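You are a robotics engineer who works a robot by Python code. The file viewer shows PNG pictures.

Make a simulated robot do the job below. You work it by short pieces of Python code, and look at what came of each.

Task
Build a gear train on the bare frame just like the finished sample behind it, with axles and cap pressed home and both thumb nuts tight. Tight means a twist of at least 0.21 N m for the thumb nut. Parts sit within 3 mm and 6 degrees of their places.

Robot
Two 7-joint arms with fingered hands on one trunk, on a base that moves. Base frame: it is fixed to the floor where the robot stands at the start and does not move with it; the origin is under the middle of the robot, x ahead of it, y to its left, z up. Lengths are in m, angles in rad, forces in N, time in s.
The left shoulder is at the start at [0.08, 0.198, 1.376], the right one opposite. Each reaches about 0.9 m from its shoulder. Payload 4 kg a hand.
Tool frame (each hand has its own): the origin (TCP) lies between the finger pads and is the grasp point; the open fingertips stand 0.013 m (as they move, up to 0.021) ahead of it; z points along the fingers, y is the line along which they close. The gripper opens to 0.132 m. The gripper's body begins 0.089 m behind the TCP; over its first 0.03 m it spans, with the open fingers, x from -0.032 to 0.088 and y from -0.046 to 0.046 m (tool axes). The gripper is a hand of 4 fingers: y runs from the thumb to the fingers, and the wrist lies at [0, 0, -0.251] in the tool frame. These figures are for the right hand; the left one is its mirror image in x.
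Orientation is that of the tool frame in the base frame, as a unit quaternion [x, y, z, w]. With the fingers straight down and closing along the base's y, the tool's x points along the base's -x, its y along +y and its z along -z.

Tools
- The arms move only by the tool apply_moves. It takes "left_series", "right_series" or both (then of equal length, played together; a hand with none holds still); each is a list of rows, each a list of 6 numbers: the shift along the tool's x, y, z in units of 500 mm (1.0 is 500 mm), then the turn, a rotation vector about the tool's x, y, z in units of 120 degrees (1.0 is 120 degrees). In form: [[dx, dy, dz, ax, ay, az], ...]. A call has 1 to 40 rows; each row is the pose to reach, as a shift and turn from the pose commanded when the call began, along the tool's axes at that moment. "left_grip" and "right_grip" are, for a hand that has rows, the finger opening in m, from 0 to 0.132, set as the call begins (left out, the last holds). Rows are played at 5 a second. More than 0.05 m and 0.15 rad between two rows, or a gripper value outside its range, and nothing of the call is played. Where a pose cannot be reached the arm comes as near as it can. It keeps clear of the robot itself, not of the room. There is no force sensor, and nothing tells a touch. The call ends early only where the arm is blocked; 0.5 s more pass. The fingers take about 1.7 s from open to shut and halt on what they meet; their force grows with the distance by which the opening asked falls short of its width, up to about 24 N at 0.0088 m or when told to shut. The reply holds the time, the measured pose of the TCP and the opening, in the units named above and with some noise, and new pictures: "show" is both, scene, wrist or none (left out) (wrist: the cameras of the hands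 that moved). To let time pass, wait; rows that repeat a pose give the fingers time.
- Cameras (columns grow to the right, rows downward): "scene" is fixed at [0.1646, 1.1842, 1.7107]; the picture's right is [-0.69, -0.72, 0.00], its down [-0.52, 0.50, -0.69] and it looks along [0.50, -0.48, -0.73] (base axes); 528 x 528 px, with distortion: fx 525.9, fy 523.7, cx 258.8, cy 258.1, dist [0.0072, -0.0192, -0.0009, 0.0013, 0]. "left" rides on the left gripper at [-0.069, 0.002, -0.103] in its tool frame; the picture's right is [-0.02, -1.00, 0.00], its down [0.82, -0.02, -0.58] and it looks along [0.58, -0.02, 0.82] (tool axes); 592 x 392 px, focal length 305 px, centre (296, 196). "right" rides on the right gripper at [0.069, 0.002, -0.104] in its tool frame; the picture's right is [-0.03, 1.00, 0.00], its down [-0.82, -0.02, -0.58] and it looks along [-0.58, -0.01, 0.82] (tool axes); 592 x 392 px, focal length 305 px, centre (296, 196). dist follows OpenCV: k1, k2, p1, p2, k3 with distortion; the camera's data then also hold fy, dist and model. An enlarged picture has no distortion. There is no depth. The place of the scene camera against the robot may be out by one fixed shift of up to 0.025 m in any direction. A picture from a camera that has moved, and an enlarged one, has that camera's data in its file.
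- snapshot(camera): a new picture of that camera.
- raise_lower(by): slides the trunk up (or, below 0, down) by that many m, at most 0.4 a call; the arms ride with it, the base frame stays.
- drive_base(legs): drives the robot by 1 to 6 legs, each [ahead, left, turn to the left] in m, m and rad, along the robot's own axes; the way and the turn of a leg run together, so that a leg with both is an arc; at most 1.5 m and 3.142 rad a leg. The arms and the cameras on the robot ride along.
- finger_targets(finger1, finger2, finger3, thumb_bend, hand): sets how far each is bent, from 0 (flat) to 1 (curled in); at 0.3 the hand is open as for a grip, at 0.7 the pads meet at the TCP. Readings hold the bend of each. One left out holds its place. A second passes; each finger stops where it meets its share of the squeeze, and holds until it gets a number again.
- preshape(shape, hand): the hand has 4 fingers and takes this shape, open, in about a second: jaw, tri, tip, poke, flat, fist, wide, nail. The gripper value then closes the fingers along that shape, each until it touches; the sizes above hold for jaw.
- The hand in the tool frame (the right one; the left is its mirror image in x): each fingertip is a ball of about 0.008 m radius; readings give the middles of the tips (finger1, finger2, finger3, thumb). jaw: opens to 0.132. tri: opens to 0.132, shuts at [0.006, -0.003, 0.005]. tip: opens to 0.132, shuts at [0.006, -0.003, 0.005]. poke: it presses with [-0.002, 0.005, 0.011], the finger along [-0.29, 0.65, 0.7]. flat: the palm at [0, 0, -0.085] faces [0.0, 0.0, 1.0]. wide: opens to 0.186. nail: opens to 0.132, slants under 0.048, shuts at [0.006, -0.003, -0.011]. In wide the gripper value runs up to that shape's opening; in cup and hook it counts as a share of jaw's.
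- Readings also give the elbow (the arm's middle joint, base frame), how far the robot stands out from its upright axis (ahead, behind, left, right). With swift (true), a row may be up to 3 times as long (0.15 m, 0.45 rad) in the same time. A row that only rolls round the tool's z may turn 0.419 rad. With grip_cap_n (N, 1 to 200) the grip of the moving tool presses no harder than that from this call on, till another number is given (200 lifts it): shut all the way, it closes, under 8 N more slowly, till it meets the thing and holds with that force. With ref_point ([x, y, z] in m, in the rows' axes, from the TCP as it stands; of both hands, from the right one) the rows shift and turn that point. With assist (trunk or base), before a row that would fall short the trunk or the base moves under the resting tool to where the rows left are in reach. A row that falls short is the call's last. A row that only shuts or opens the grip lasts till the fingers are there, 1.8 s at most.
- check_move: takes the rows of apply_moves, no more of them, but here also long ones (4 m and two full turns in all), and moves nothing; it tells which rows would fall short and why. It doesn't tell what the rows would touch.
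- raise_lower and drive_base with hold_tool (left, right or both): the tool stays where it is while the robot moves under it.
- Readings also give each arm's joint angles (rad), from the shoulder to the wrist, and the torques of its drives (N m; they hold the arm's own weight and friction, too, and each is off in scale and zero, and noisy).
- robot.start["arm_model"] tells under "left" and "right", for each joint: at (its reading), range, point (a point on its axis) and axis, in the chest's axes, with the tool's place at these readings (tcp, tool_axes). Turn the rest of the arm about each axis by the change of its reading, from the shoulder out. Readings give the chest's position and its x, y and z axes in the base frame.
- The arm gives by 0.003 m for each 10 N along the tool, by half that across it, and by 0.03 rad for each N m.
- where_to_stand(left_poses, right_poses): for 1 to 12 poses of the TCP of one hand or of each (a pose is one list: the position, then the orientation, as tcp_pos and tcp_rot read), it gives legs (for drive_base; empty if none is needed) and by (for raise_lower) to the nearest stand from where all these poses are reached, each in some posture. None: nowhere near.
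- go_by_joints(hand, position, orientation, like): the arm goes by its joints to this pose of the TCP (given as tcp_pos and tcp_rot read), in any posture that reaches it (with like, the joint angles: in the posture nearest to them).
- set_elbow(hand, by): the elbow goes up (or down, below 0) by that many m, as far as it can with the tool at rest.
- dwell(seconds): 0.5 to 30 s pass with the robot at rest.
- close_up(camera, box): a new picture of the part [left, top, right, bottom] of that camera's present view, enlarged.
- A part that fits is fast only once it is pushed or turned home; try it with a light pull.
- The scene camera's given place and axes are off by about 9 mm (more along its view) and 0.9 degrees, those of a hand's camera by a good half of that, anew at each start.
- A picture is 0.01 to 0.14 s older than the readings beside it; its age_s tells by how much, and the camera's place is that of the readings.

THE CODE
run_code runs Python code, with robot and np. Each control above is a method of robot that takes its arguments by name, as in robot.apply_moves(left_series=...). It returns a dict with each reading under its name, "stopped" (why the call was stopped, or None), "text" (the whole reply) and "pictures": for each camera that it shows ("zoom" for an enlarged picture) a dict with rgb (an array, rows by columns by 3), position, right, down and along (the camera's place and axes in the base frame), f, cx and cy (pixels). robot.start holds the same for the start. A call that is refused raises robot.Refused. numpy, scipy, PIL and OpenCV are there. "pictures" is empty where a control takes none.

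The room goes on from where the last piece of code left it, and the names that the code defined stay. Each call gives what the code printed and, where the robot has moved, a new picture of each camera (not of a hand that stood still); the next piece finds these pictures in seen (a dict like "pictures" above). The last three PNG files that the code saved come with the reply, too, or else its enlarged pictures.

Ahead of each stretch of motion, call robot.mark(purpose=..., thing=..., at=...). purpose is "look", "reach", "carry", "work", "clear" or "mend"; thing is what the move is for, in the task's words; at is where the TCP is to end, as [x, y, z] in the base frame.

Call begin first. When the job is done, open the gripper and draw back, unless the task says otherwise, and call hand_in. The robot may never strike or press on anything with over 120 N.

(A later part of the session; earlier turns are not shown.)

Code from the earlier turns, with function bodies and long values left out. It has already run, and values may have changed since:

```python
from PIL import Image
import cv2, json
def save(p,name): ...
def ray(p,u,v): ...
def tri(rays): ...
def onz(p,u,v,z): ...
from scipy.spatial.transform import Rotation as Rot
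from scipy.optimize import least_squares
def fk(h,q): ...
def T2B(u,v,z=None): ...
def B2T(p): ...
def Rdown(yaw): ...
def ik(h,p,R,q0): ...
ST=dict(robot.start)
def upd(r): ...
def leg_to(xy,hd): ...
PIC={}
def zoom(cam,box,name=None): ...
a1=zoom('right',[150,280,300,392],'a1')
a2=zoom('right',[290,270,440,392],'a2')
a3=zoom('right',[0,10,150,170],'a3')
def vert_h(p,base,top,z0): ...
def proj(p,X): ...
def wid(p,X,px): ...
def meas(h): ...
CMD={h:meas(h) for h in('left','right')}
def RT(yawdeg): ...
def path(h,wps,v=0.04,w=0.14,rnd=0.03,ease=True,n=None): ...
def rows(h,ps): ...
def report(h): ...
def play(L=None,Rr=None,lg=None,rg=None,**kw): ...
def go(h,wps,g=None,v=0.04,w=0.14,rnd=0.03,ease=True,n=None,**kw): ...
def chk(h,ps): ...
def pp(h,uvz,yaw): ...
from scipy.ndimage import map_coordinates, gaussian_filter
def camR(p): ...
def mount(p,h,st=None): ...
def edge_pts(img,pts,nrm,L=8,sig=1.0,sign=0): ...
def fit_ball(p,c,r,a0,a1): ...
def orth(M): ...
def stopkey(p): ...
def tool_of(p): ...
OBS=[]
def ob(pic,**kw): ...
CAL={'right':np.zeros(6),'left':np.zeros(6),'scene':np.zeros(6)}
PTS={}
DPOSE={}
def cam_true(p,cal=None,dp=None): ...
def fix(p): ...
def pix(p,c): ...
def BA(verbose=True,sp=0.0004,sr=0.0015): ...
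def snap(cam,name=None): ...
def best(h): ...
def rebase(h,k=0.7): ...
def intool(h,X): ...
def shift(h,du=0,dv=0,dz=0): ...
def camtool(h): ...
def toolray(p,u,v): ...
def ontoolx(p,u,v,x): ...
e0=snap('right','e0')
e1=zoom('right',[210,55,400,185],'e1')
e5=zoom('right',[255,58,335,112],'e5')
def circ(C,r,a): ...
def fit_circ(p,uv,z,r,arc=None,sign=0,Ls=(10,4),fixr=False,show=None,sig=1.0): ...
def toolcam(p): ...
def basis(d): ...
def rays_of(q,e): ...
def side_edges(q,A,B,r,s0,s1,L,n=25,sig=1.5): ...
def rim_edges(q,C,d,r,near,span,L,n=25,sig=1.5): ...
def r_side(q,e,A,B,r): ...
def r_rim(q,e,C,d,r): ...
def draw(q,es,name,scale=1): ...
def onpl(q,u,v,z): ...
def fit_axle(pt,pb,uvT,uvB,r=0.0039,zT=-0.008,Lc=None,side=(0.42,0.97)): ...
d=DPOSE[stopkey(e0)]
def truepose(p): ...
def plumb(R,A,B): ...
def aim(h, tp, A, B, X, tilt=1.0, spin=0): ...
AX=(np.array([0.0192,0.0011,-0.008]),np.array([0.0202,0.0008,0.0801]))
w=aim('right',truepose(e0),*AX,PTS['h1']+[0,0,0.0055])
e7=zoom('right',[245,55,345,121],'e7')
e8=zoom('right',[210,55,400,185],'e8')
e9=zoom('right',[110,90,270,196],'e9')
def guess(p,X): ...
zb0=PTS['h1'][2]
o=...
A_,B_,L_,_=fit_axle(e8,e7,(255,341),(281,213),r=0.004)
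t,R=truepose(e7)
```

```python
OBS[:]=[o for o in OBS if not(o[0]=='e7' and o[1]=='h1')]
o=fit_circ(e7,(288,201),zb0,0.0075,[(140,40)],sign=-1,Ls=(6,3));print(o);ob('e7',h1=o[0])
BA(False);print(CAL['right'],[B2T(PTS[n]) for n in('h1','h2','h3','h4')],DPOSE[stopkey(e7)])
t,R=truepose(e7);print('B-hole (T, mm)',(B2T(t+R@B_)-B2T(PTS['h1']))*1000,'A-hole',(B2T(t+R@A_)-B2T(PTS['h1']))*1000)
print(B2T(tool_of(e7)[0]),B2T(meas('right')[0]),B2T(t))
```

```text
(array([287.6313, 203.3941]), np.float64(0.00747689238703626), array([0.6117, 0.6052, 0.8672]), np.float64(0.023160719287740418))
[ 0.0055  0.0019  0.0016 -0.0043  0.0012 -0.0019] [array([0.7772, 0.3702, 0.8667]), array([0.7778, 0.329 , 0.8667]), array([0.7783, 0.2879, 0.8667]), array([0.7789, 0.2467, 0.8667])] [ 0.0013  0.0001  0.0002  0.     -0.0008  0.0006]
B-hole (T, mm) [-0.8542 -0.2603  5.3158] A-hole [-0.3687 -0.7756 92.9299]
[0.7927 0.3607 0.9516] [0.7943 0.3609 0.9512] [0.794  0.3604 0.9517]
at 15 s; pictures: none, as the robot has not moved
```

```python
tq=lambda h:print('torques',ST[h+'_joint torques'])
tq('right')
r=go('right',[shift('right',0.0009,0.0003,-0.002),shift('right',0.0009,0.0003,-0.012)],v=0.004,rnd=0,ease=False);tq('right')
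f1_=zoom('right',[245,55,345,121],'f1');f2_=zoom('right',[210,55,400,185],'f2');print(r['right_fingertips'],B2T(tool_of(f1_)[0]))
```

```text
torques [-0.37, 16.41, 15.94, 6.23, -0.03, 0.02, 0.05]
right T [0.7946 0.3619 0.9404] err mm [-1.8  0.5  1.3] rot [0.004 0.003 0.003] w 0.0 bend [0.69, 0.71, 0.71, 0.7] q [-0.565, 0.237, 0.476, 1.176, 2.227, 2.405, 1.651]
torques [0.08, 16.47, 15.8, 6.38, 0.06, -0.05, 0.05]
[[0.0186, 0.0098, 0.0049], [-0.0183, 0.0047, 0.0043], [-0.018, -0.0044, 0.0041], [0.0175, -0.0084, 0.0058]] [0.7947 0.3613 0.9418]
at 17 s; pictures: scene, right, 072_zoom.png, 073_zoom.png
```

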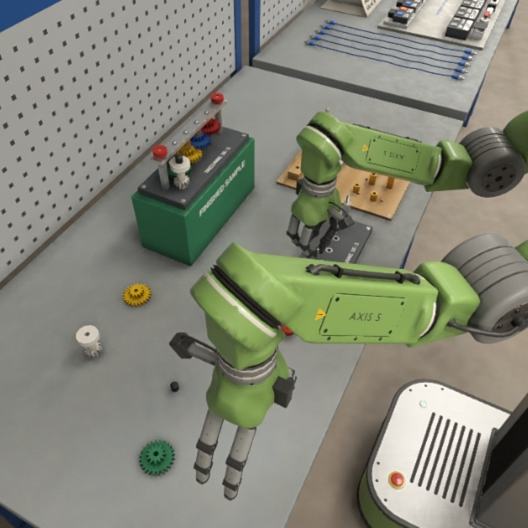

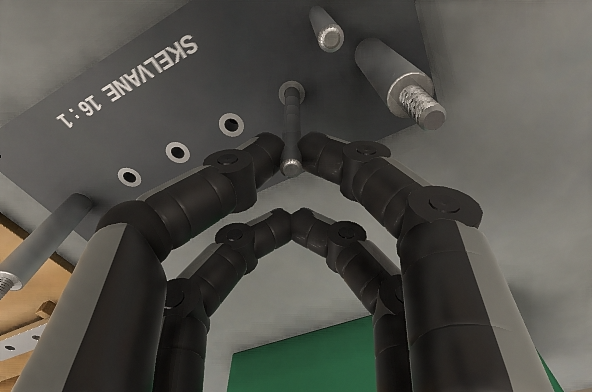

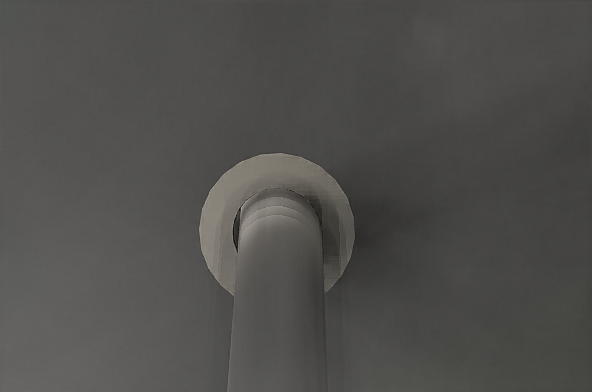

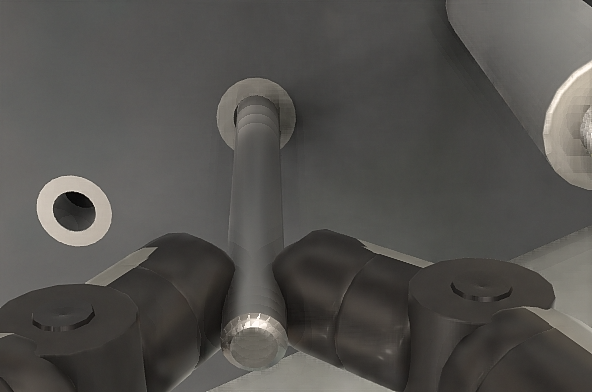

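```python
q=fix(e5);print('hole floor',tri([(PTS['h1'],np.array([0,0,1.])),ray(q,303,119)])[0][2]-PTS['h1'][2])
robot.mark(purpose='work',thing='press first axle home',at=shift('right',0,0,-0.012)[0].tolist())
r=go('right',[shift('right',0.0,0.0,-0.011)],v=0.004,rnd=0,ease=False);tq('right')
f3_=zoom('right',[210,55,400,185],'f3');print(r['right_fingertips'],B2T(tool_of(f3_)[0]))
```

```text
hole floor -0.013155242450070381
right T [0.7968 0.3608 0.9344] err mm [ 0.3 -0.6  6.3] rot [0.008 0.009 0.005] w 0.0013 bend [0.7, 0.72, 0.72, 0.7] q [-0.562, 0.251, 0.45, 1.171, 2.258, 2.368, 1.674]
torques [-0.67, 11.66, 9.88, 3.32, 0.3, 0.03, 0.08]
[[0.0174, 0.0089, 0.0042], [-0.0183, 0.0047, 0.0043], [-0.018, -0.0044, 0.0041], [0.0181, -0.0071, 0.005]] [0.7961 0.3608 0.9352]
at 18 s; pictures: scene, right, 076_zoom.png
```

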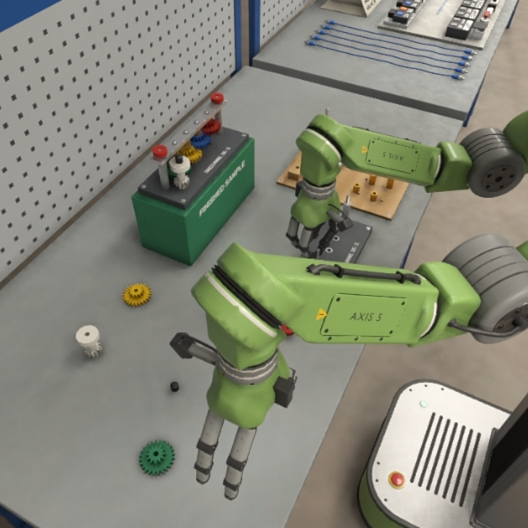

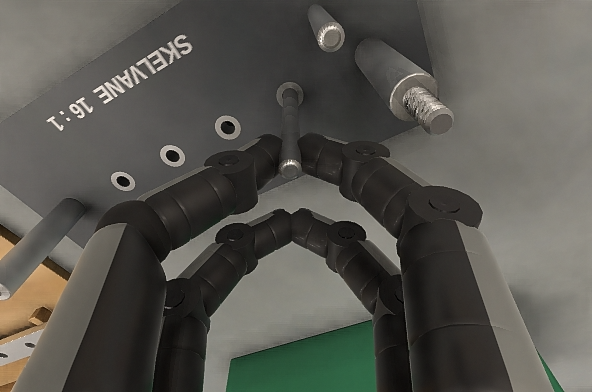

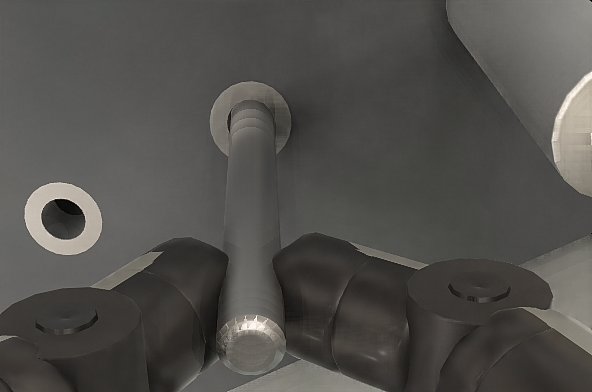

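```python
def zline(X,p,u,v):
    P,e=tri([(np.array(X,float),np.array([0,0,1.])),ray(fix(PIC[p]) if isinstance(p,str) else fix(p),u,v)]);return P[2],e[0]*2
zb0=PTS['h1'][2]
print('post body',zline(PTS['studL'],'e3',384,257)[0]-zb0,zline(PTS['studR'],'e4',128,288)[0]-zb0,'stud',PTS['studL'][2]-zb0,'pin',PTS['pinT'][2]-zb0)
zs=PTS['SSfl'][2]-0.0005
hs=PTS['studL'][2]-zb0
sR=onz(fix(PIC['z11']),310,41,zs+hs);sL=onz(fix(PIC['z6']),91,213,zs+hs);print(B2T(sR),B2T(sL),np.linalg.norm(sR-sL),np.linalg.norm(PTS['studL']-PTS['studR']))
for n,uv in zip(('h4','h3','h2','h1'),[(238,146),(171,210),(100,276),(27,346)]):
    f=(PTS[n]-PTS['studL'])[:2]@(PTS['studR']-PTS['studL'])[:2]/np.sum((PTS['studR']-PTS['studL'])[:2]**2)
    z,e=zline(sL+f*(sR-sL),'z11',*uv);print(n,f,z-zs,e)
print('post base in sample',zline(sR,'z11',324,281)[0]-zs,zline(sL,'z6',126,446)[0]-zs)
f4_=zoom('right',[100,100,260,206],'f4');f5_=zoom('right',[295,0,465,140],'f5');f6_=zoom('right',[245,125,345,191],'f6')
```

```text
post body 0.06935556415944011 0.07035616620233998 stud 0.09237199878676716 pin 0.07183254993613097
[1.1    0.2035 1.1096] [1.0978 0.4195 1.1096] 0.21597393975172635 0.2159274848449043
h4 0.7888878716576129 0.07874356386283621 0.0008283142835988058
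h3 0.5981132060472222 0.0786811196196362 0.0005598614437977475
h2 0.4074159416372207 0.07898137282740025 0.0005295407265414846
h1 0.21678412044891082 0.07893912476741405 0.00011648650351350183
post base in sample 0.0006424554888111444 0.0005837555150862705
at 18 s; pictures: 078_zoom.png, 079_zoom.png, 080_zoom.png
```

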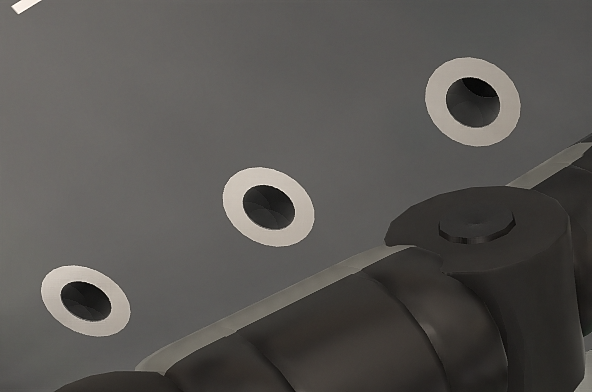

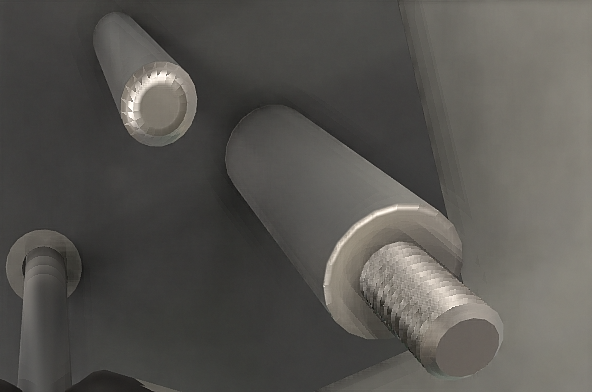

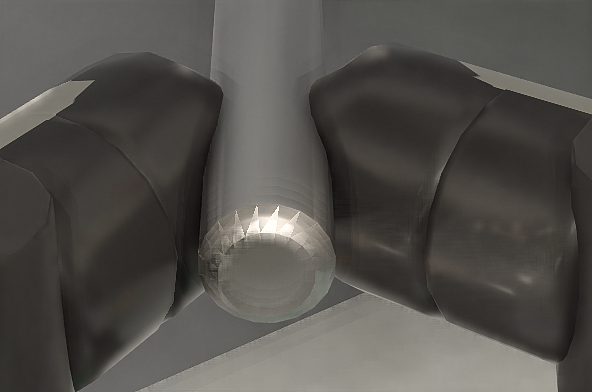

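```python
for n,uv in(('h2',(473,101)),('h3',(268,206)),('h4',(86,300))):
    o=fit_circ(f4_,uv,zb0,0.0075,sign=-1,Ls=(6,3));ob('f4',**{n:o[0]})
o=fit_circ(f3_,(250,119),zb0,0.0075,[(140,40)],sign=-1,Ls=(5,3));print(o);ob('f3',h1=o[0])
ob('f5',pinT=(163,108),studL=(468,348))
BA(False);zb0=PTS['h1'][2];print(CAL['right'],[B2T(PTS[n]) for n in('h1','h2','h3','h4','pinT','studL','studR')],DPOSE[stopkey(f4_)])
for z in(0.942,0.944,0.946):
    o=fit_circ(f6_,(267,262),z,0.004,[(-10,190)],Ls=(8,4));print(z,z-zb0,o[1],B2T(o[2])-B2T(PTS['h1']))
print(zline(PTS['h1'],f6_,271,278)[0]-zb0)
```

```text
(array([250.5635, 123.4567]), np.float64(0.007521244257382601), array([0.6125, 0.6047, 0.8667]), np.float64(0.0063140609834386715))
[ 0.0055  0.0019  0.0015 -0.0043  0.0012 -0.0018] [array([0.7771, 0.3701, 0.8674]), array([0.7776, 0.329 , 0.8674]), array([0.7782, 0.288 , 0.8674]), array([0.7787, 0.2469, 0.8674]), array([0.7478, 0.3989, 0.9391]), array([0.7765, 0.4168, 0.9591]), array([0.7793, 0.2007, 0.9591])] [-0.      0.0003 -0.0002  0.0008  0.0001  0.0007]
0.942 0.07462741644954474 0.004190766988525294 [ 0.0028 -0.0009  0.0746]
0.944 0.07662741644954474 0.004099325106281858 [ 0.0018 -0.0004  0.0766]
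0.946 0.07862741644954474 0.004011829858669056 [0.0007 0.0001 0.0786]
0.08108995196276847
at 18 s; pictures: none, as the robot has not moved
```

```python
r=go('right',[shift('right',-0.001,0.0,-0.005)],v=0.003,rnd=0,ease=False);tq('right')
f7_=zoom('right',[210,55,400,185],'f7');print(r['right_fingertips'],B2T(tool_of(f7_)[0]))
f8_=zoom('right',[245,125,345,191],'f8');f9_=zoom('right',[100,100,260,206],'f9')
```

```text
right T [0.8014 0.3607 0.9285] err mm [ 6.  -0.7  5.4] rot [ 0.009 -0.005  0.001] w 0.0001 bend [0.72, 0.72, 0.72, 0.74] q [-0.564, 0.25, 0.436, 1.18, 2.271, 2.335, 1.7]
torques [-4.46, 9.29, 8.3, 2.29, 1.6, 2.05, 0.02]
[[0.0176, 0.0052, 0.0027], [-0.0174, 0.0055, 0.0029], [-0.018, -0.0044, 0.0041], [0.0169, -0.0006, 0.0016]] [0.8011 0.3605 0.9301]
at 18 s; pictures: scene, right, 082_zoom.png, 083_zoom.png, 084_zoom.png
```

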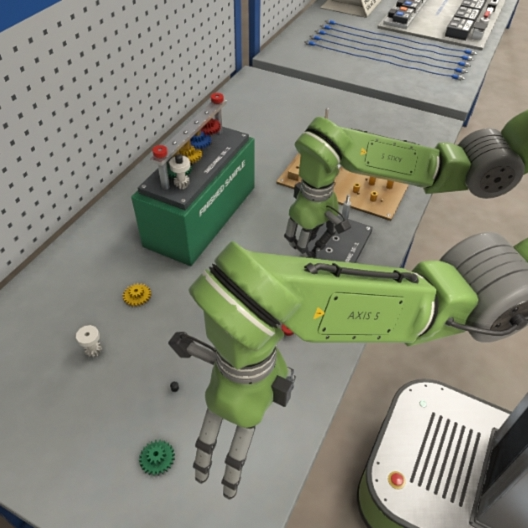

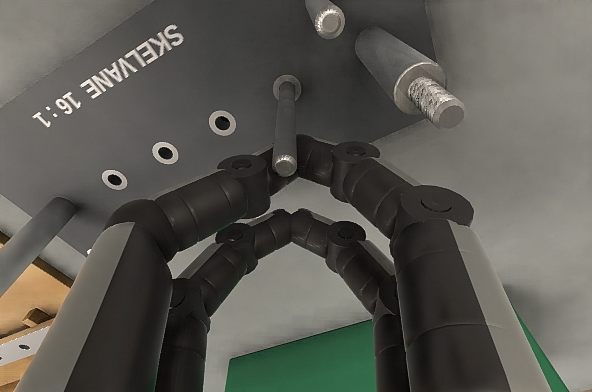

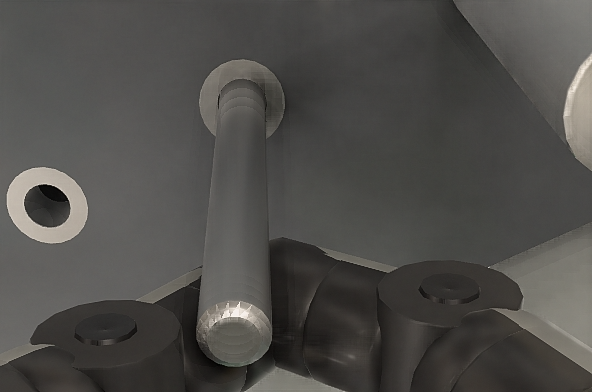

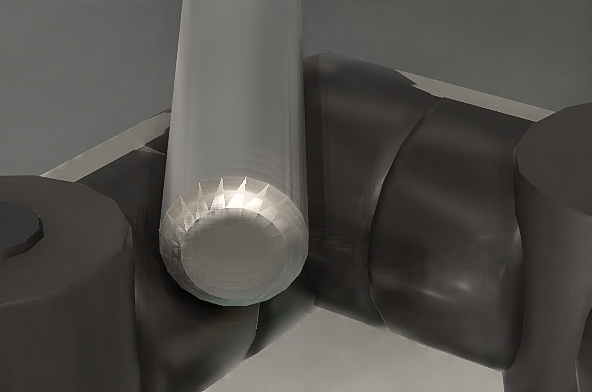

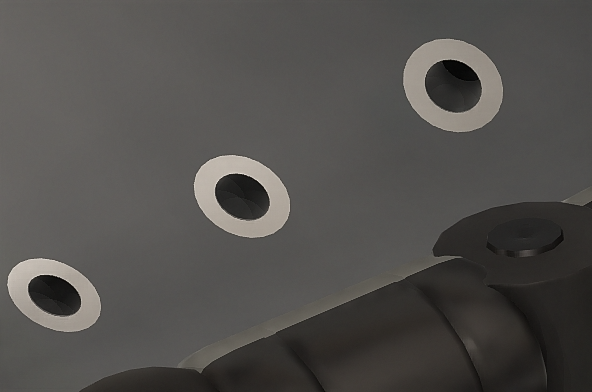

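```python
robot.mark(purpose='work',thing='press first axle home',at=pp('right',(0.7771,0.3701,0.953),-25)[0].tolist())
c0=CMD['right'];ps=[shift('right',0.003,0,0.004),shift('right',0.002,0,0.006),shift('right',0,0,0.014),shift('right',-0.001,0,0.028),shift('right',-0.0015,0,0.044)]
r=play(Rr=ps,rg=0.018);tq('right')
g1=zoom('right',[210,40,400,170],'g1');print(r['right_fingertips'],B2T(tool_of(g1)[0]))
g2=zoom('right',[110,85,270,191],'g2');g3=zoom('right',[295,0,455,130],'g3')
```

```text
right T [0.793  0.3616 0.967 ] err mm [-0.9  0.2 -0.1] rot [ 0.004 -0.001  0.005] w 0.0183 bend [0.64, 0.65, 0.65, 0.64] q [-0.569, 0.204, 0.571, 1.183, 2.131, 2.531, 1.56]
torques [-0.49, 17.26, 15.21, 5.58, -0.02, 0.04, 0.06]
[[0.0181, 0.0169, 0.0055], [-0.0181, 0.0167, 0.0047], [-0.0179, -0.0177, 0.0051], [0.0187, -0.0167, 0.0047]] [0.7919 0.3599 0.9684]
at 20 s; pictures: scene, right, 087_zoom.png, 088_zoom.png, 089_zoom.png
```

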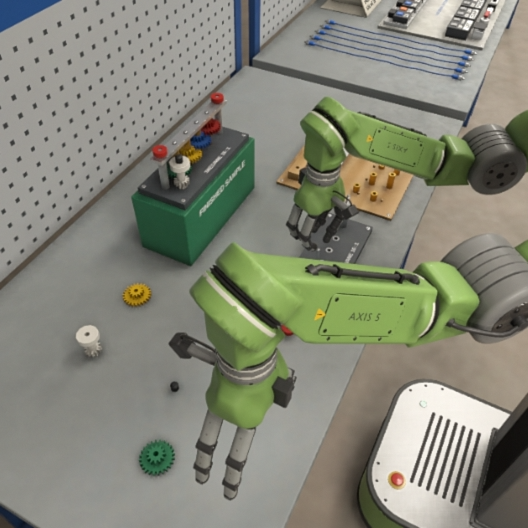

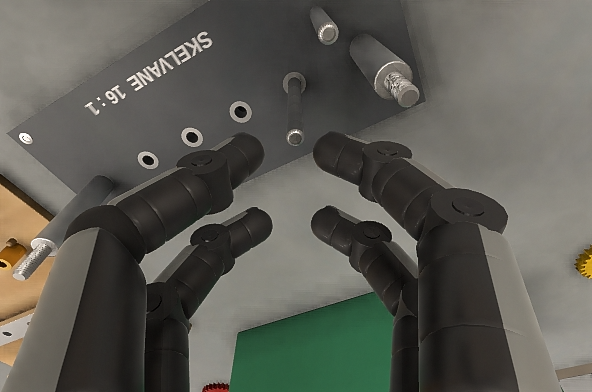

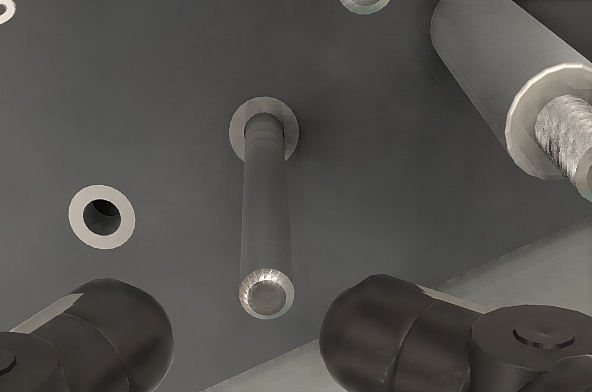

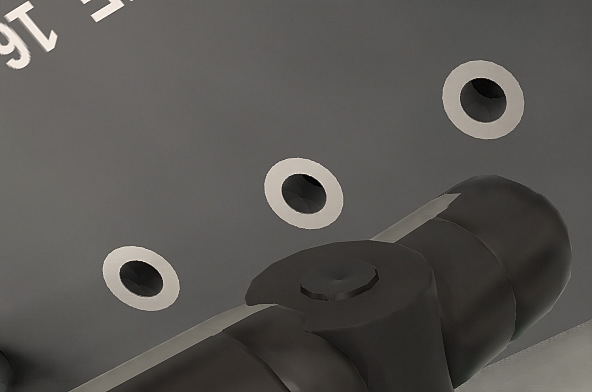

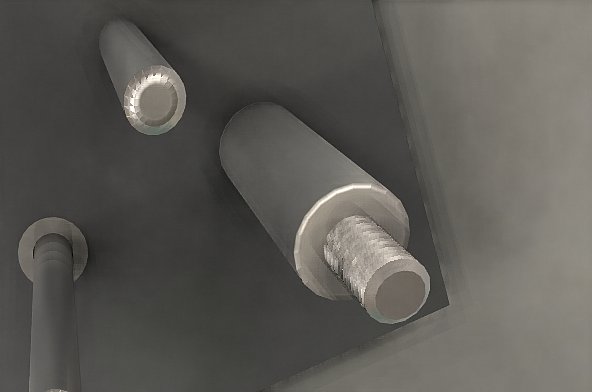

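```python
def locate(obs,sp=0.0007,sr=0.002):
    # obs: list of (pic, X, uv); refines this stop's pose
    k=stopkey(obs[0][0])
    def f(d):
        r=[]
        for p,X,uv in obs:
            o,R=cam_true(p,None,{k:d});r.append((pix(p,(X-o)@R)-uv)/1.0)
        return np.r_[np.concatenate(r),d/np.array([sp]*3+[sr]*3)]
    s=least_squares(f,np.zeros(6),x_scale=1e-3,loss='soft_l1',f_scale=2);DPOSE[k]=s.x
    return (s.x*1000).round(1),s.fun[:-6].round(1)
def ring(p,n,arc=None):
    o=fit_circ(p,guess(p,PTS[n]),PTS[n][2],0.0075,arc,sign=-1,Ls=(14,6,3),fixr=False)
    if abs(o[1]-0.0075)>0.00015 or o[3]>0.06: print('ring?',n,o)
    return (p,PTS[n],o[0])
print(locate([ring(g2,'h2'),ring(g2,'h3'),ring(g2,'h4'),ring(g1,'h1',[(140,40)]),(g3,PTS['pinT'],np.array([156,102])),(g3,PTS['studL'],np.array([400,295]))]))
g4=zoom('right',[250,105,340,165],'g4')
def top_h(p,X,uv,r=0.004,arc=[(-10,190)],z=0.945):
    o=fit_circ(p,uv,z,r,arc,Ls=(8,4));q=fix(p);zc=q['position'][2]
    z1=zc-(zc-z)*r/o[1];z2,e=zline(X,p,*o[0])
    return dict(by_size=round(z1-zb0,4),by_axis=round(z2-zb0,4),off=round(e,4),res=round(o[3],3))
print(top_h(g4,PTS['h1'],guess(g4,onz(fix(g1),267,293,0.945))))
print('pin',top_h(g3,PTS['pinT'],(155,99),z=0.937))
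```

```text
(array([-0. ,  0.5, -0.2, -0.6,  0.6, -0.1]), array([-0.3, -0.1, -0. , -0.1,  0.2, -0. , -0.4, -0.2,  0.1,  0.8,  0.3, -0.5]))
{'by_size': np.float64(0.0791), 'by_axis': np.float64(0.08), 'off': 0.0001, 'res': np.float64(0.014)}
pin {'by_size': np.float64(0.0695), 'by_axis': np.float64(0.0703), 'off': 0.0, 'res': np.float64(0.006)}
at 20 s; pictures: 091_zoom.png
```

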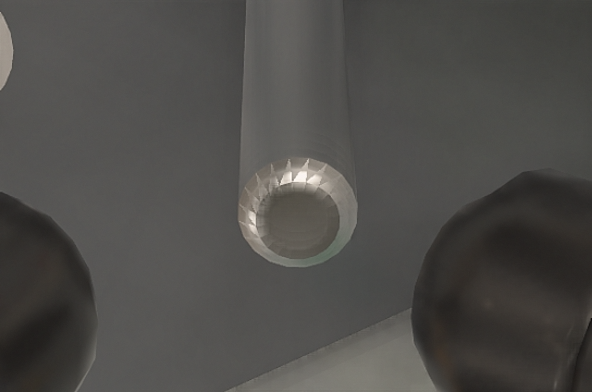

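```python
def to_point(h,tp,P,X,R2=None):
    t,R=tp;dR=np.eye(3) if R2 is None else R2@R.T
    return CMD[h][0]+(X-dR@R@P-t),dR@CMD[h][1]
tp=truepose(g4);top=PTS['h1']+[0,0,0.0815]
print(tp[1].T@(top-tp[0]))
w0=to_point('right',tp,np.array([0.018,0,0.005]),top+[0,0,0.014],RT(-25))
w1=to_point('right',tp,np.array([0.018,0,0.005]),top+[0,0,0.005],RT(-25))
r=play(Rr=[w0,w0,w0,w1],rg=0.0);tq('right');print(r['right_fingertips'])
h1_=zoom('right',[210,55,400,185],'h1')
```

```text
[0.0178 0.0024 0.0192]
right T [0.7929 0.3621 0.9579] err mm [-2.4 -1.4  0.1] rot [ 0.001 -0.002 -0.002] w 0.0002 bend [0.71, 0.71, 0.71, 0.7] q [-0.571, 0.234, 0.531, 1.166, 2.155, 2.499, 1.593]
torques [0.13, 15.81, 15.22, 5.93, -0.01, 0.0, 0.04]
[[0.0177, 0.0058, 0.0051], [-0.0179, 0.0049, 0.0045], [-0.0174, -0.0047, 0.0046], [0.0192, -0.0035, 0.0034]]
at 21 s; pictures: scene, right, 093_zoom.png
```

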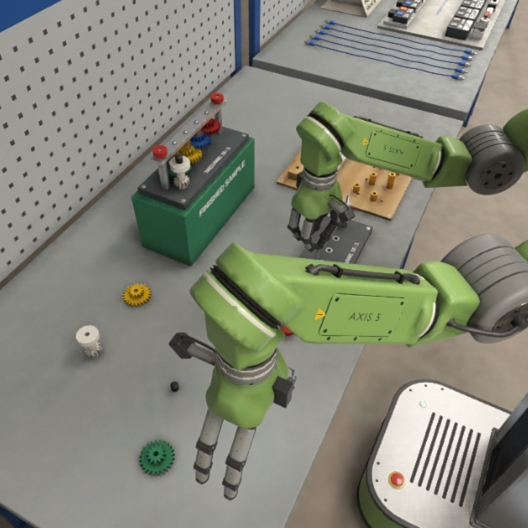

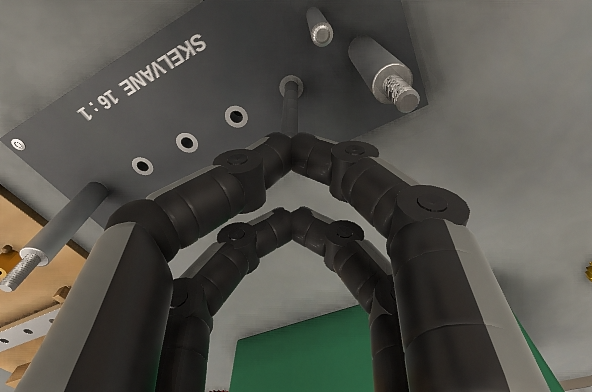

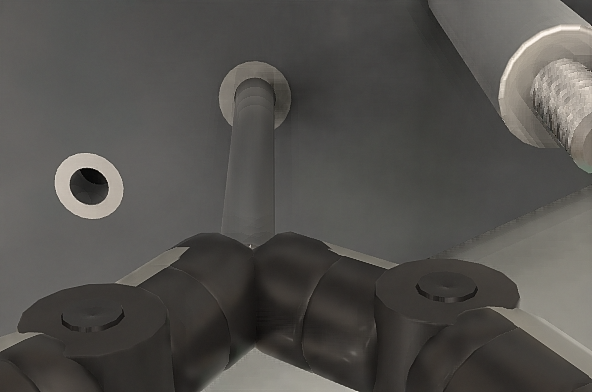

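```python
r=go('right',[shift('right',0.0005,0.0005,-0.012)],v=0.004,rnd=0,ease=False);tq('right');print(r['right_fingertips'])
h2_=zoom('right',[210,55,400,185],'h2');print(B2T(tool_of(h2_)[0]))
```

```text
right T [0.795  0.3623 0.9573] err mm [-0.8 -1.7 11.5] rot [ 0.009 -0.    -0.002] w 0.0002 bend [0.71, 0.71, 0.71, 0.71] q [-0.567, 0.257, 0.506, 1.157, 2.18, 2.477, 1.607]
torques [-1.27, 6.56, 4.32, 0.28, 0.45, -0.52, 0.15]
[[0.0177, 0.0058, 0.0051], [-0.0179, 0.0049, 0.0045], [-0.0174, -0.0047, 0.0046], [0.0191, -0.0033, 0.0039]]
[0.7942 0.3635 0.9595]
at 22 s; pictures: scene, 096_zoom.png
```

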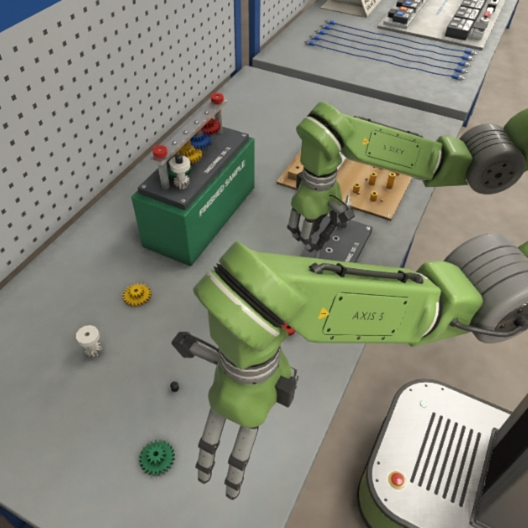

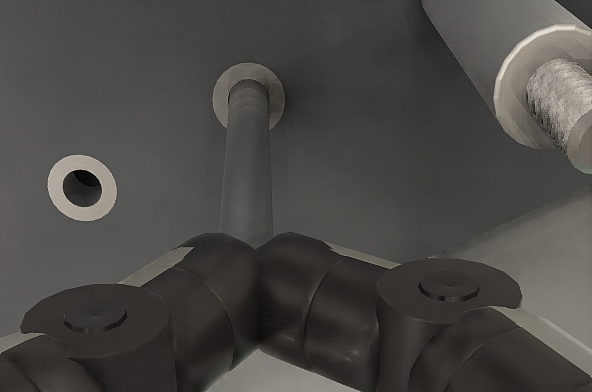

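```python
r=go('right',[shift('right',-0.0005,0.0,-0.010)],v=0.004,rnd=0,ease=False);tq('right');print(r['right_fingertips'],r['chest position'],r['chest axes'])
h3_=zoom('right',[210,55,400,185],'h3');print(B2T(tool_of(h3_)[0]))
```

```text
right T [0.7952 0.3644 0.9567] err mm [-0.2  0.4 20.9] rot [0.015 0.005 0.002] w 0.0002 bend [0.71, 0.71, 0.71, 0.73] q [-0.562, 0.267, 0.49, 1.157, 2.201, 2.463, 1.616]
torques [-2.27, -1.37, -5.33, -4.94, 0.5, -0.72, 0.15]
[[0.0181, 0.0059, 0.0044], [-0.0179, 0.0049, 0.0045], [-0.0174, -0.0047, 0.0046], [0.0192, -0.0043, 0.0031]] [0.1895, 0.384, 1.3973] [[0.9458, 0.3246, 0.003], [-0.3246, 0.9458, 0.0008], [-0.0025, -0.0017, 1.0]]
[0.7938 0.3639 0.958 ]
at 23 s; pictures: scene, 099_zoom.png
```

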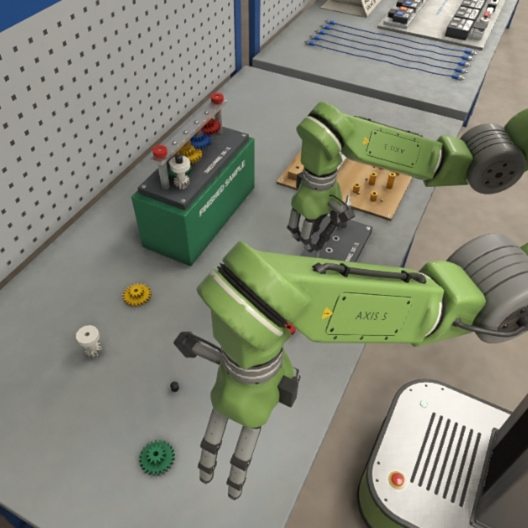

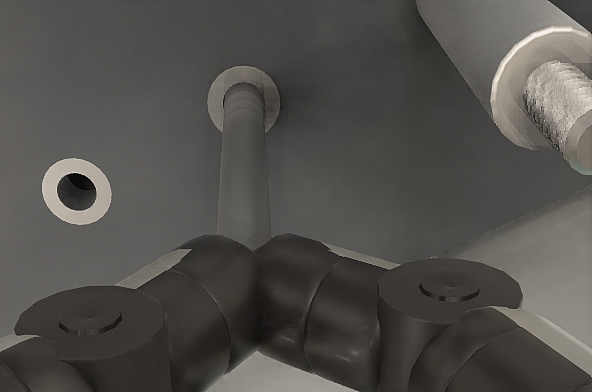

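```python
robot.mark(purpose='clear',thing='first axle',at=shift('right',0,0,0.04)[0].tolist())
r=go('right',[shift('right',0,0,0.022),shift('right',0,0,0.042)],v=0.012,rnd=0,ease=False);tq('right');print(r['chest position'])
def frame_loc(h,names,arcs={},box=22):
    p0=snap(h);obs=[]
    for n in names:
        c=guess(p0,PTS[n]);z=zoom(h,np.clip([c[0]-49,c[1]-33,c[0]+49,c[1]+33],0,[592,392,592,392]))
        obs.append(ring(z,n,arcs.get(n)))
    return locate(obs),p0
print(frame_loc('right',['h1','h2','h3','h4'],{'h1':[(140,40)]})[0])
def zoom_at(h,X,half=49,name=None):
    c=guess(snap(h),X);W,H=(592,392) if h!='scene' else (528,528);hh=half*H/W
    x=np.clip(c[0],half,W-half);y=np.clip(c[1],hh,H-hh)
    return zoom(h,[x-half,y-hh,x+half,y+hh],name)
k1=zoom_at('right',PTS['h1']+[0,0,0.078])
print(top_h(k1,PTS['h1'],guess(k1,PTS['h1']+[0,0,0.0785])))
```

```text
right T [0.7944 0.3657 0.9789] err mm [-1.   1.7  1.1] rot [ 0.001 -0.002 -0.002] w 0.0002 bend [0.71, 0.71, 0.71, 0.7] q [-0.572, 0.225, 0.595, 1.15, 2.086, 2.587, 1.525]
torques [0.53, 16.68, 15.95, 6.11, -0.05, 0.09, 0.04]
[0.1933, 0.3906, 1.3968]
(array([ 0.1, -1. ,  0.7, -1.3, -0.2,  0. ]), array([ 0.1, -0.1, -0.1,  0.1, -0.2,  0.1, -0.1,  0. ]))
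{'by_size': np.float64(0.0786), 'by_axis': np.float64(0.0779), 'off': 0.0002, 'res': np.float64(0.117)}
at 25 s; pictures: scene, right, left, 105_zoom.png, 106_zoom.png, 108_zoom.png
```

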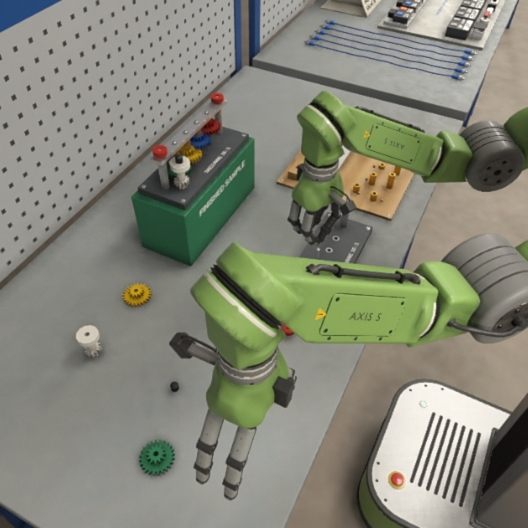

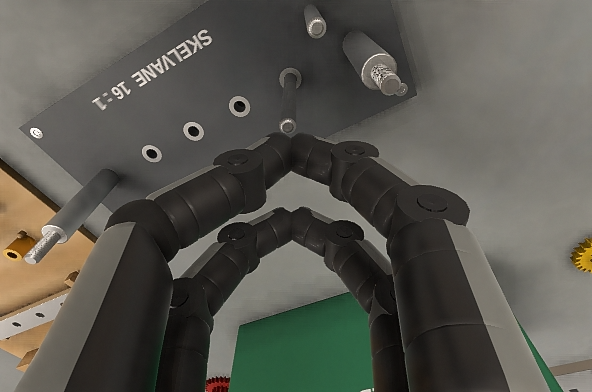

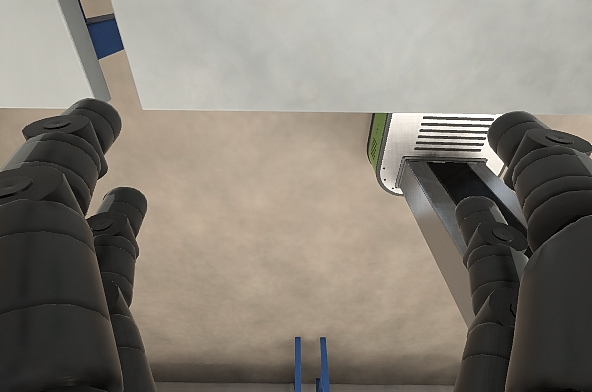

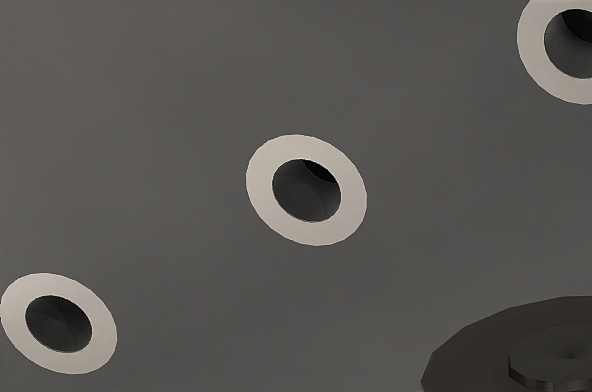

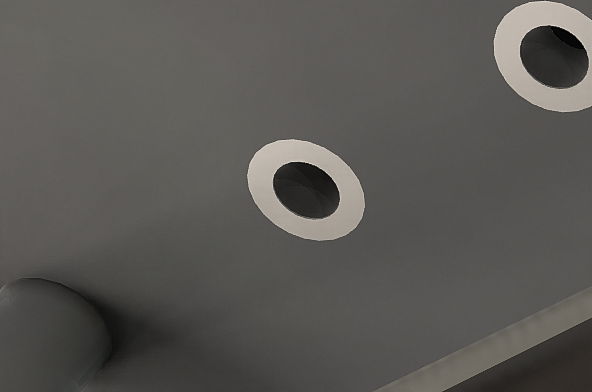

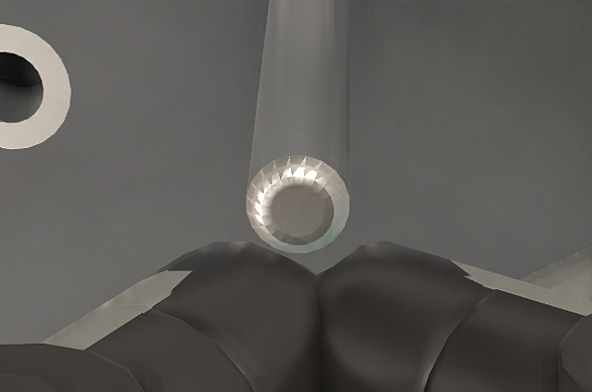

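```python
print(top_h(k1,PTS['h1'],(298,203),z=0.946))
print(top_h(k1,PTS['h1'],(298,203),z=0.946,arc=None))
print(top_h(g4,PTS['h1'],(298,212),z=0.946,arc=None))
k2=zoom_at('right',PTS['pinT'])
print('pin',top_h(k2,PTS['pinT'],guess(k2,PTS['pinT']-[0,0,0.0015]),z=0.9375))
ss=zoom('scene',[160,105,220,165],'ss')
```

```text
{'by_size': np.float64(0.0787), 'by_axis': np.float64(0.0797), 'off': 0.0002, 'res': np.float64(0.012)}
{'by_size': np.float64(0.0787), 'by_axis': np.float64(0.0797), 'off': 0.0002, 'res': np.float64(0.015)}
{'by_size': np.float64(0.0792), 'by_axis': np.float64(0.08), 'off': 0.0001, 'res': np.float64(0.017)}
pin {'by_size': np.float64(0.0696), 'by_axis': np.float64(0.0702), 'off': 0.0, 'res': np.float64(0.015)}
at 25 s; pictures: 111_zoom.png, 112_zoom.png
```

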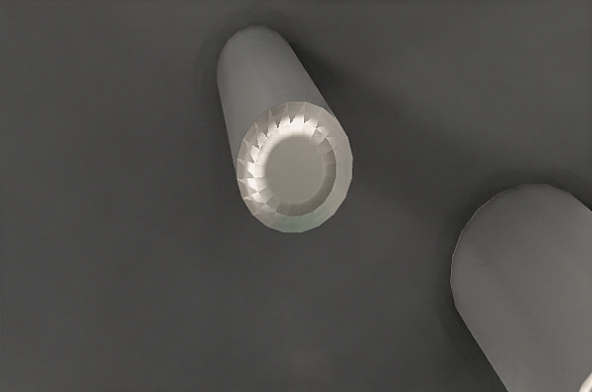

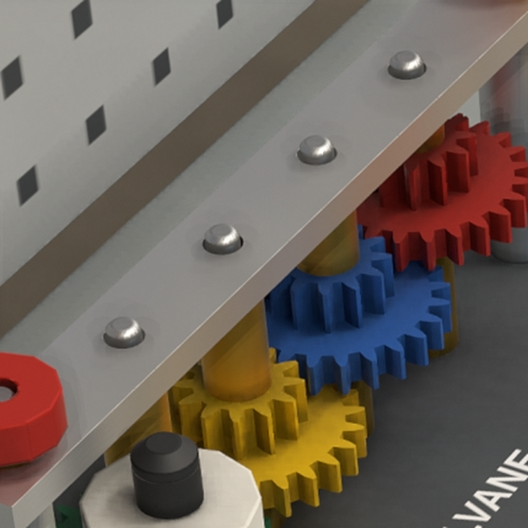

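```python
def onu(p,uv,u):
    o,d=ray(fix(p),*uv);o=B2T(o);d=B2T(d);return o+d*(u-o[0])/d[0]
for uf in(1.088,1.090):
    print(onu(a1,(300,337),uf),onu(a1,(300,373),uf),onu(a2,(250,335),uf),onu(a2,(250,369),uf))
print('zs',zs)
for uv,tp_ in[((407,68),(406,57)),((317,153),(315,142)),((223,242),(221,231)),((124,335),(122,324))]:
    X=onz(fix(ss),*uv,zs+0.078);print(B2T(X),zline(X,ss,*tp_)[0]-X[2])
print('bridge width',B2T(onz(fix(a3),142,51,0.8797)),B2T(onz(fix(a3),173,125,0.8797)),B2T(onz(fix(a3),116,91,0.8797)))
im=Image.fromarray(ss['rgb'][110:290,180:360]).resize((720,720),Image.BICUBIC);im.save('t.png')
```

```text
[1.088  0.2674 1.0858] [1.088  0.2688 1.0935] [1.088  0.3675 1.0853] [1.088  0.3664 1.0932]
[1.09   0.2669 1.0849] [1.09   0.2683 1.0926] [1.09   0.3678 1.0844] [1.09   0.3667 1.0923]
zs 1.0172539158382223
[1.0991 0.2501 1.0953] 0.003000369169150252
[1.0987 0.2911 1.0953] 0.0029946547703436632
[1.0982 0.3321 1.0953] 0.0029742657852476206
[1.0978 0.3731 1.0953] 0.002953604143578481
bridge width [0.8623 0.1065 0.8797] [0.8887 0.1063 0.8797] [0.8758 0.0896 0.8797]
at 25 s; pictures: t.png
```

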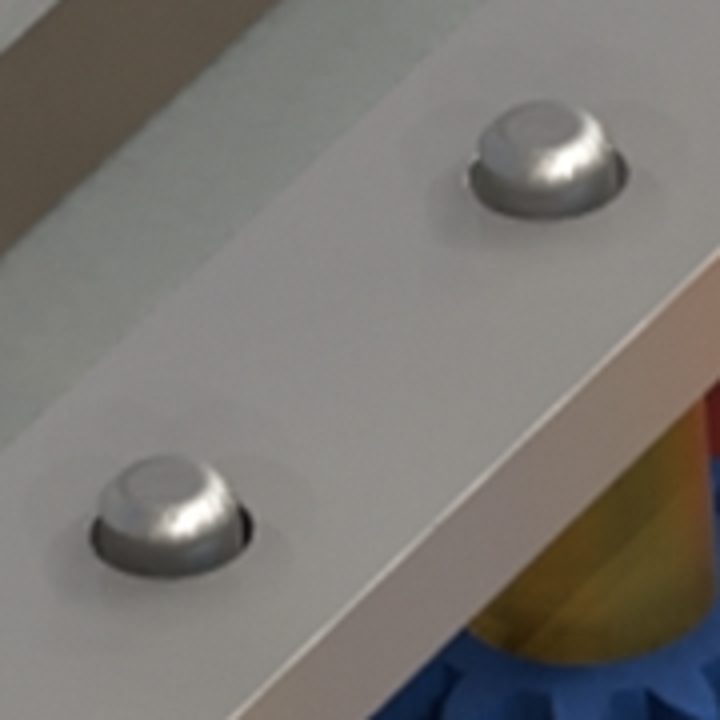

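```python
def coarse(p,C,r,arc=None,W=40,sign=0):
    q=fix(p);a=np.linspace(0,2*np.pi,72,endpoint=False);pts=proj(q,circ(C,r,a));c=proj(q,C)[0]
    n=proj(q,circ(C,r,a+0.01))-pts;n=np.c_[n[:,1],-n[:,0]];n/=np.linalg.norm(n,axis=1)[:,None];n*=np.sign(((pts-c)*n).sum(1))[:,None]
    if arc is not None:
        ang=np.degrees(np.arctan2(*(pts-c).T[::-1]));m=np.zeros(len(a),bool)
        for a0,a1 in arc: m|=((ang-a0)%360)<=((a1-a0)%360)
        pts,n=pts[m],n[m]
    im=gaussian_filter(p['rgb'].astype(float),(2,2,0));gy,gx=np.gradient(im,axis=(0,1));H,Wd=im.shape[:2]
    o=np.arange(-W,W+1);X=np.clip((pts[:,0,None,None]+o[None,None,:]).astype(int),0,Wd-1);Y=np.clip((pts[:,1,None,None]+o[None,:,None]).astype(int),0,H-1)
    g=gx[Y,X]*n[:,0,None,None,None]+gy[Y,X]*n[:,1,None,None,None]
    g=np.linalg.norm(g,axis=-1) if sign==0 else np.maximum(sign*g.sum(-1),0)
    s=np.sqrt(g).mean(0);i,j=np.unravel_index(np.argmax(s),s.shape)
    return c+[o[j],o[i]]
def find_circ(p,C,r,arc=None,sign=0,W=40,mark=None,fixr=False):
    uv=coarse(p,np.array(C,float),r,arc,W,sign);im=np.ascontiguousarray(p['rgb']).copy()
    o=fit_circ(p,uv,C[2],r,arc,sign=sign,Ls=(5,3),show=im,fixr=fixr)
    if mark: Image.fromarray(im).save(mark)
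    return o
def ring(p,n,arc=None):
    o=find_circ(p,PTS[n],0.0075,arc,sign=-1)
    if abs(o[1]-0.0075)>0.00015 or o[3]>0.06: print('ring?',n,o)
    return (p,PTS[n],o[0])
def see_axle(h,X,mark='m.png'):
    z=zoom_at(h,X);o=find_circ(z,X-[0,0,0.0015],0.004,mark=mark);tp=truepose(z)
    print('axle r',round(o[1],5),'res',round(o[3],3),'in tool',tp[1].T@(o[2]-tp[0]),'vs map',((B2T(o[2])-B2T(X))*1000).round(1))
    return tp,o[2]
rebase('right',0.8)
A=B2T(PTS['A2'])
robot.mark(purpose='reach',thing='second axle',at=pp('right',(A[0],A[1],0.939),-25)[0].tolist())
r=go('right',[pp('right',(0.80,0.335,0.995),-25),pp('right',(A[0],A[1]+0.01,0.995),-25),pp('right',(A[0],A[1],0.967),-25)],g=0.02)
tp,C=see_axle('right',PTS['A2'])
```

```text
right T [0.9735 0.0039 0.9711] err mm [ 0.4  0.2 -0.9] rot [0.004 0.006 0.003] w 0.02 bend [0.64, 0.64, 0.64, 0.64] q [0.169, 0.833, 0.185, 0.663, 2.445, 2.072, 1.129]
axle r 0.004 res 0.017 in tool [ 0.0181 -0.0002  0.0223] vs map [ 0.5  0.2 -1.5]
at 29 s; pictures: scene, right, m.png
```

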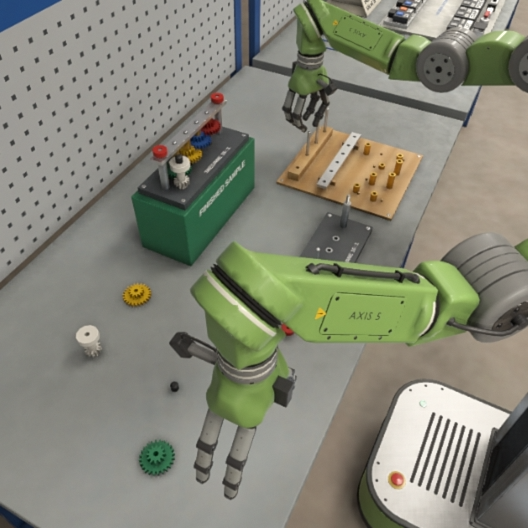

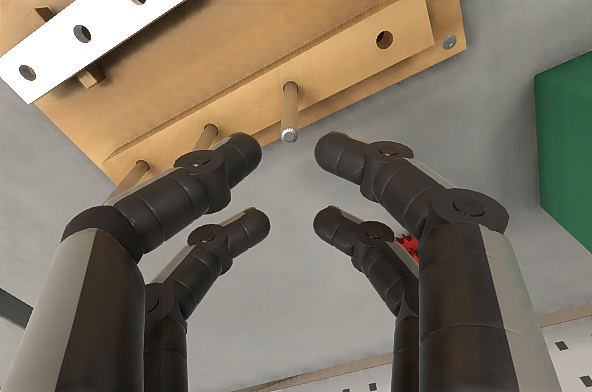

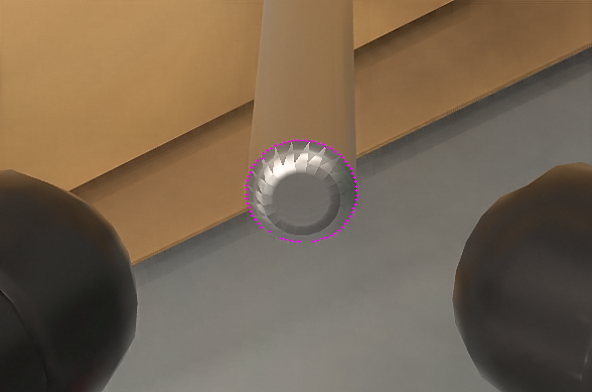

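```python
GP=np.array([0.0175,0.0007,-0.007])
r=go('right',[to_point('right',tp,GP,C)],v=0.015)
tp,C=see_axle('right',C+[0,0,0.0015])
```

```text
right T [0.9738 0.0027 0.9409] err mm [ 1.7 -0.6 -1.8] rot [0.004 0.006 0.003] w 0.02 bend [0.64, 0.64, 0.64, 0.64] q [0.171, 0.867, 0.101, 0.625, 2.513, 1.944, 1.196]
axle r 0.004 res 0.015 in tool [ 0.0181  0.0008 -0.0081] vs map [-0.6 -0.  -1.5]
at 30 s; pictures: scene, right, m.png
```

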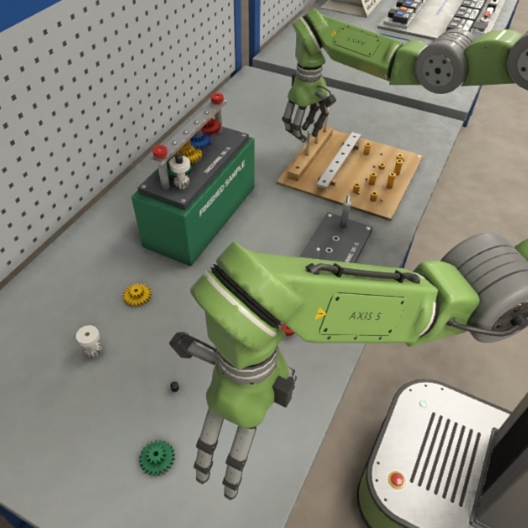

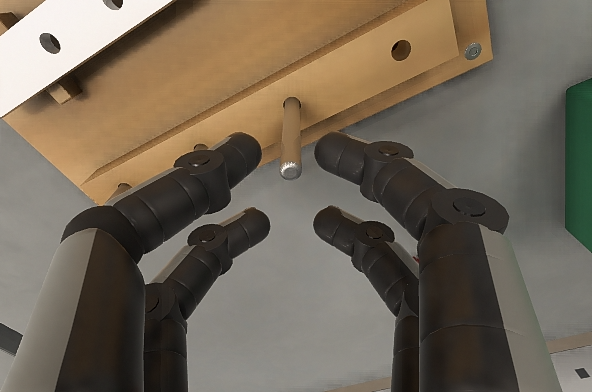

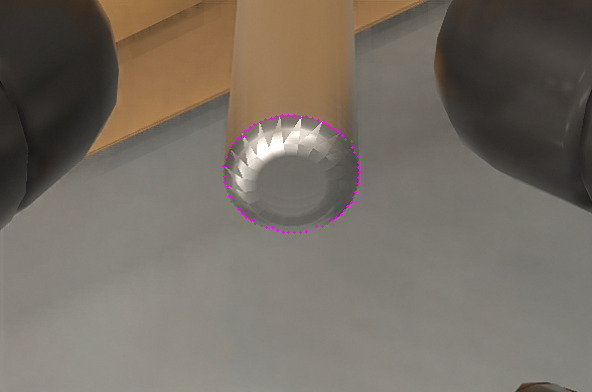

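```python
def chain(h,segs):
    c0=CMD[h];ps=[]
    for wps,kw in segs:
        ps+=path(h,wps() if callable(wps) else wps,**kw);CMD[h]=ps[-1]
    CMD[h]=c0;return ps
def carry_axle(n,yaw=-25,via=(0.84,-0.03)):
    r=play(Rr=[CMD['right']],rg=0.0);print(r['right_fingertips'])
    rebase('right',0.6);H=B2T(PTS[n])
    robot.mark(purpose='carry',thing='axle to bushing '+n[1],at=pp('right',(H[0],H[1],0.932),yaw)[0].tolist())
    ps=chain('right',[(lambda:[shift('right',0,0,0.026)],dict(v=0.013,ease=False)),
       (lambda:[shift('right',0,0.003,0.028),pp('right',(via[0],H[1]+via[1],0.988),yaw),pp('right',(H[0],H[1],0.980),yaw),pp('right',(H[0],H[1],0.954),yaw)],dict(v=0.04,rnd=0.02))])
    r=play(Rr=ps);print(r['right_fingertips'])
def over_hole(n,others):
    p0=snap('right');obs=[]
    zh=zoom_at('right',PTS[n]+[0,0,0.012]);obs.append(ring(zh,n,[(145,35)]))
    for m in others: obs.append(ring(zoom_at('right',PTS[m]),m,[(145,35)] if m in AXIN else None))
    print(locate(obs))
    zt=zoom('right',[210,55,400,185]);qt=toolcam(zt);qb=toolcam(zh)
    A,B,L,res=fit_axle(zt,zh,proj(qt,AX[0])[0],proj(qb,AX[1])[0],r=0.004,zT=ZT[0],side=(0.42,0.8))
    tp=truepose(zh);print('A',A,'B',B,'L',L,res,'B-hole',((B2T(tp[0]+tp[1]@B)-B2T(PTS[n]))*1000).round(1),'A-hole',((B2T(tp[0]+tp[1]@A)-B2T(PTS[n]))*1000).round(1))
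    return tp,A,B
AXIN=['h1'];ZT=[-0.008];AX=(np.array([0.0181,0.0011,-0.008]),np.array([0.0185,0.0008,0.080]))
carry_axle('h2')
tp,A,B=over_hole('h2',['h3','h4'])
```

```text
right T [0.9739 0.0028 0.9408] err mm [ 1.8 -0.5 -1.9] rot [0.004 0.006 0.003] w 0.0004 bend [0.69, 0.72, 0.71, 0.69] q [0.171, 0.867, 0.101, 0.625, 2.513, 1.946, 1.196]
[[0.0179, 0.0084, 0.0062], [-0.0179, 0.0037, 0.0042], [-0.0184, -0.0051, 0.0041], [0.0175, -0.0072, 0.0042]]
right T [0.7942 0.3214 0.959 ] err mm [ 0.2 -0.   0. ] rot [ 0.002 -0.002  0.003] w 0.0007 bend [0.69, 0.72, 0.72, 0.69] q [-0.492, 0.161, 0.541, 1.265, 2.1, 2.573, 1.45]
[[0.0179, 0.0084, 0.0062], [-0.0179, 0.0037, 0.0042], [-0.0184, -0.0051, 0.0041], [0.0193, -0.0076, 0.0049]]
(array([ 0.7, -0.9,  0.2, -0.7, -0.5,  0.8]), array([-0.2, -0.1, -0. ,  0.1,  0.2,  0.2]))
A [ 0.0173  0.0013 -0.0079] B [0.0218 0.0002 0.0679] L 0.07589312062267917 0.5359271984344297 B-hole [-2.7  0.7 24. ] A-hole [ 1.7 -0.2 99.8]
at 36 s; pictures: scene, right, ft.png, fb.png
```

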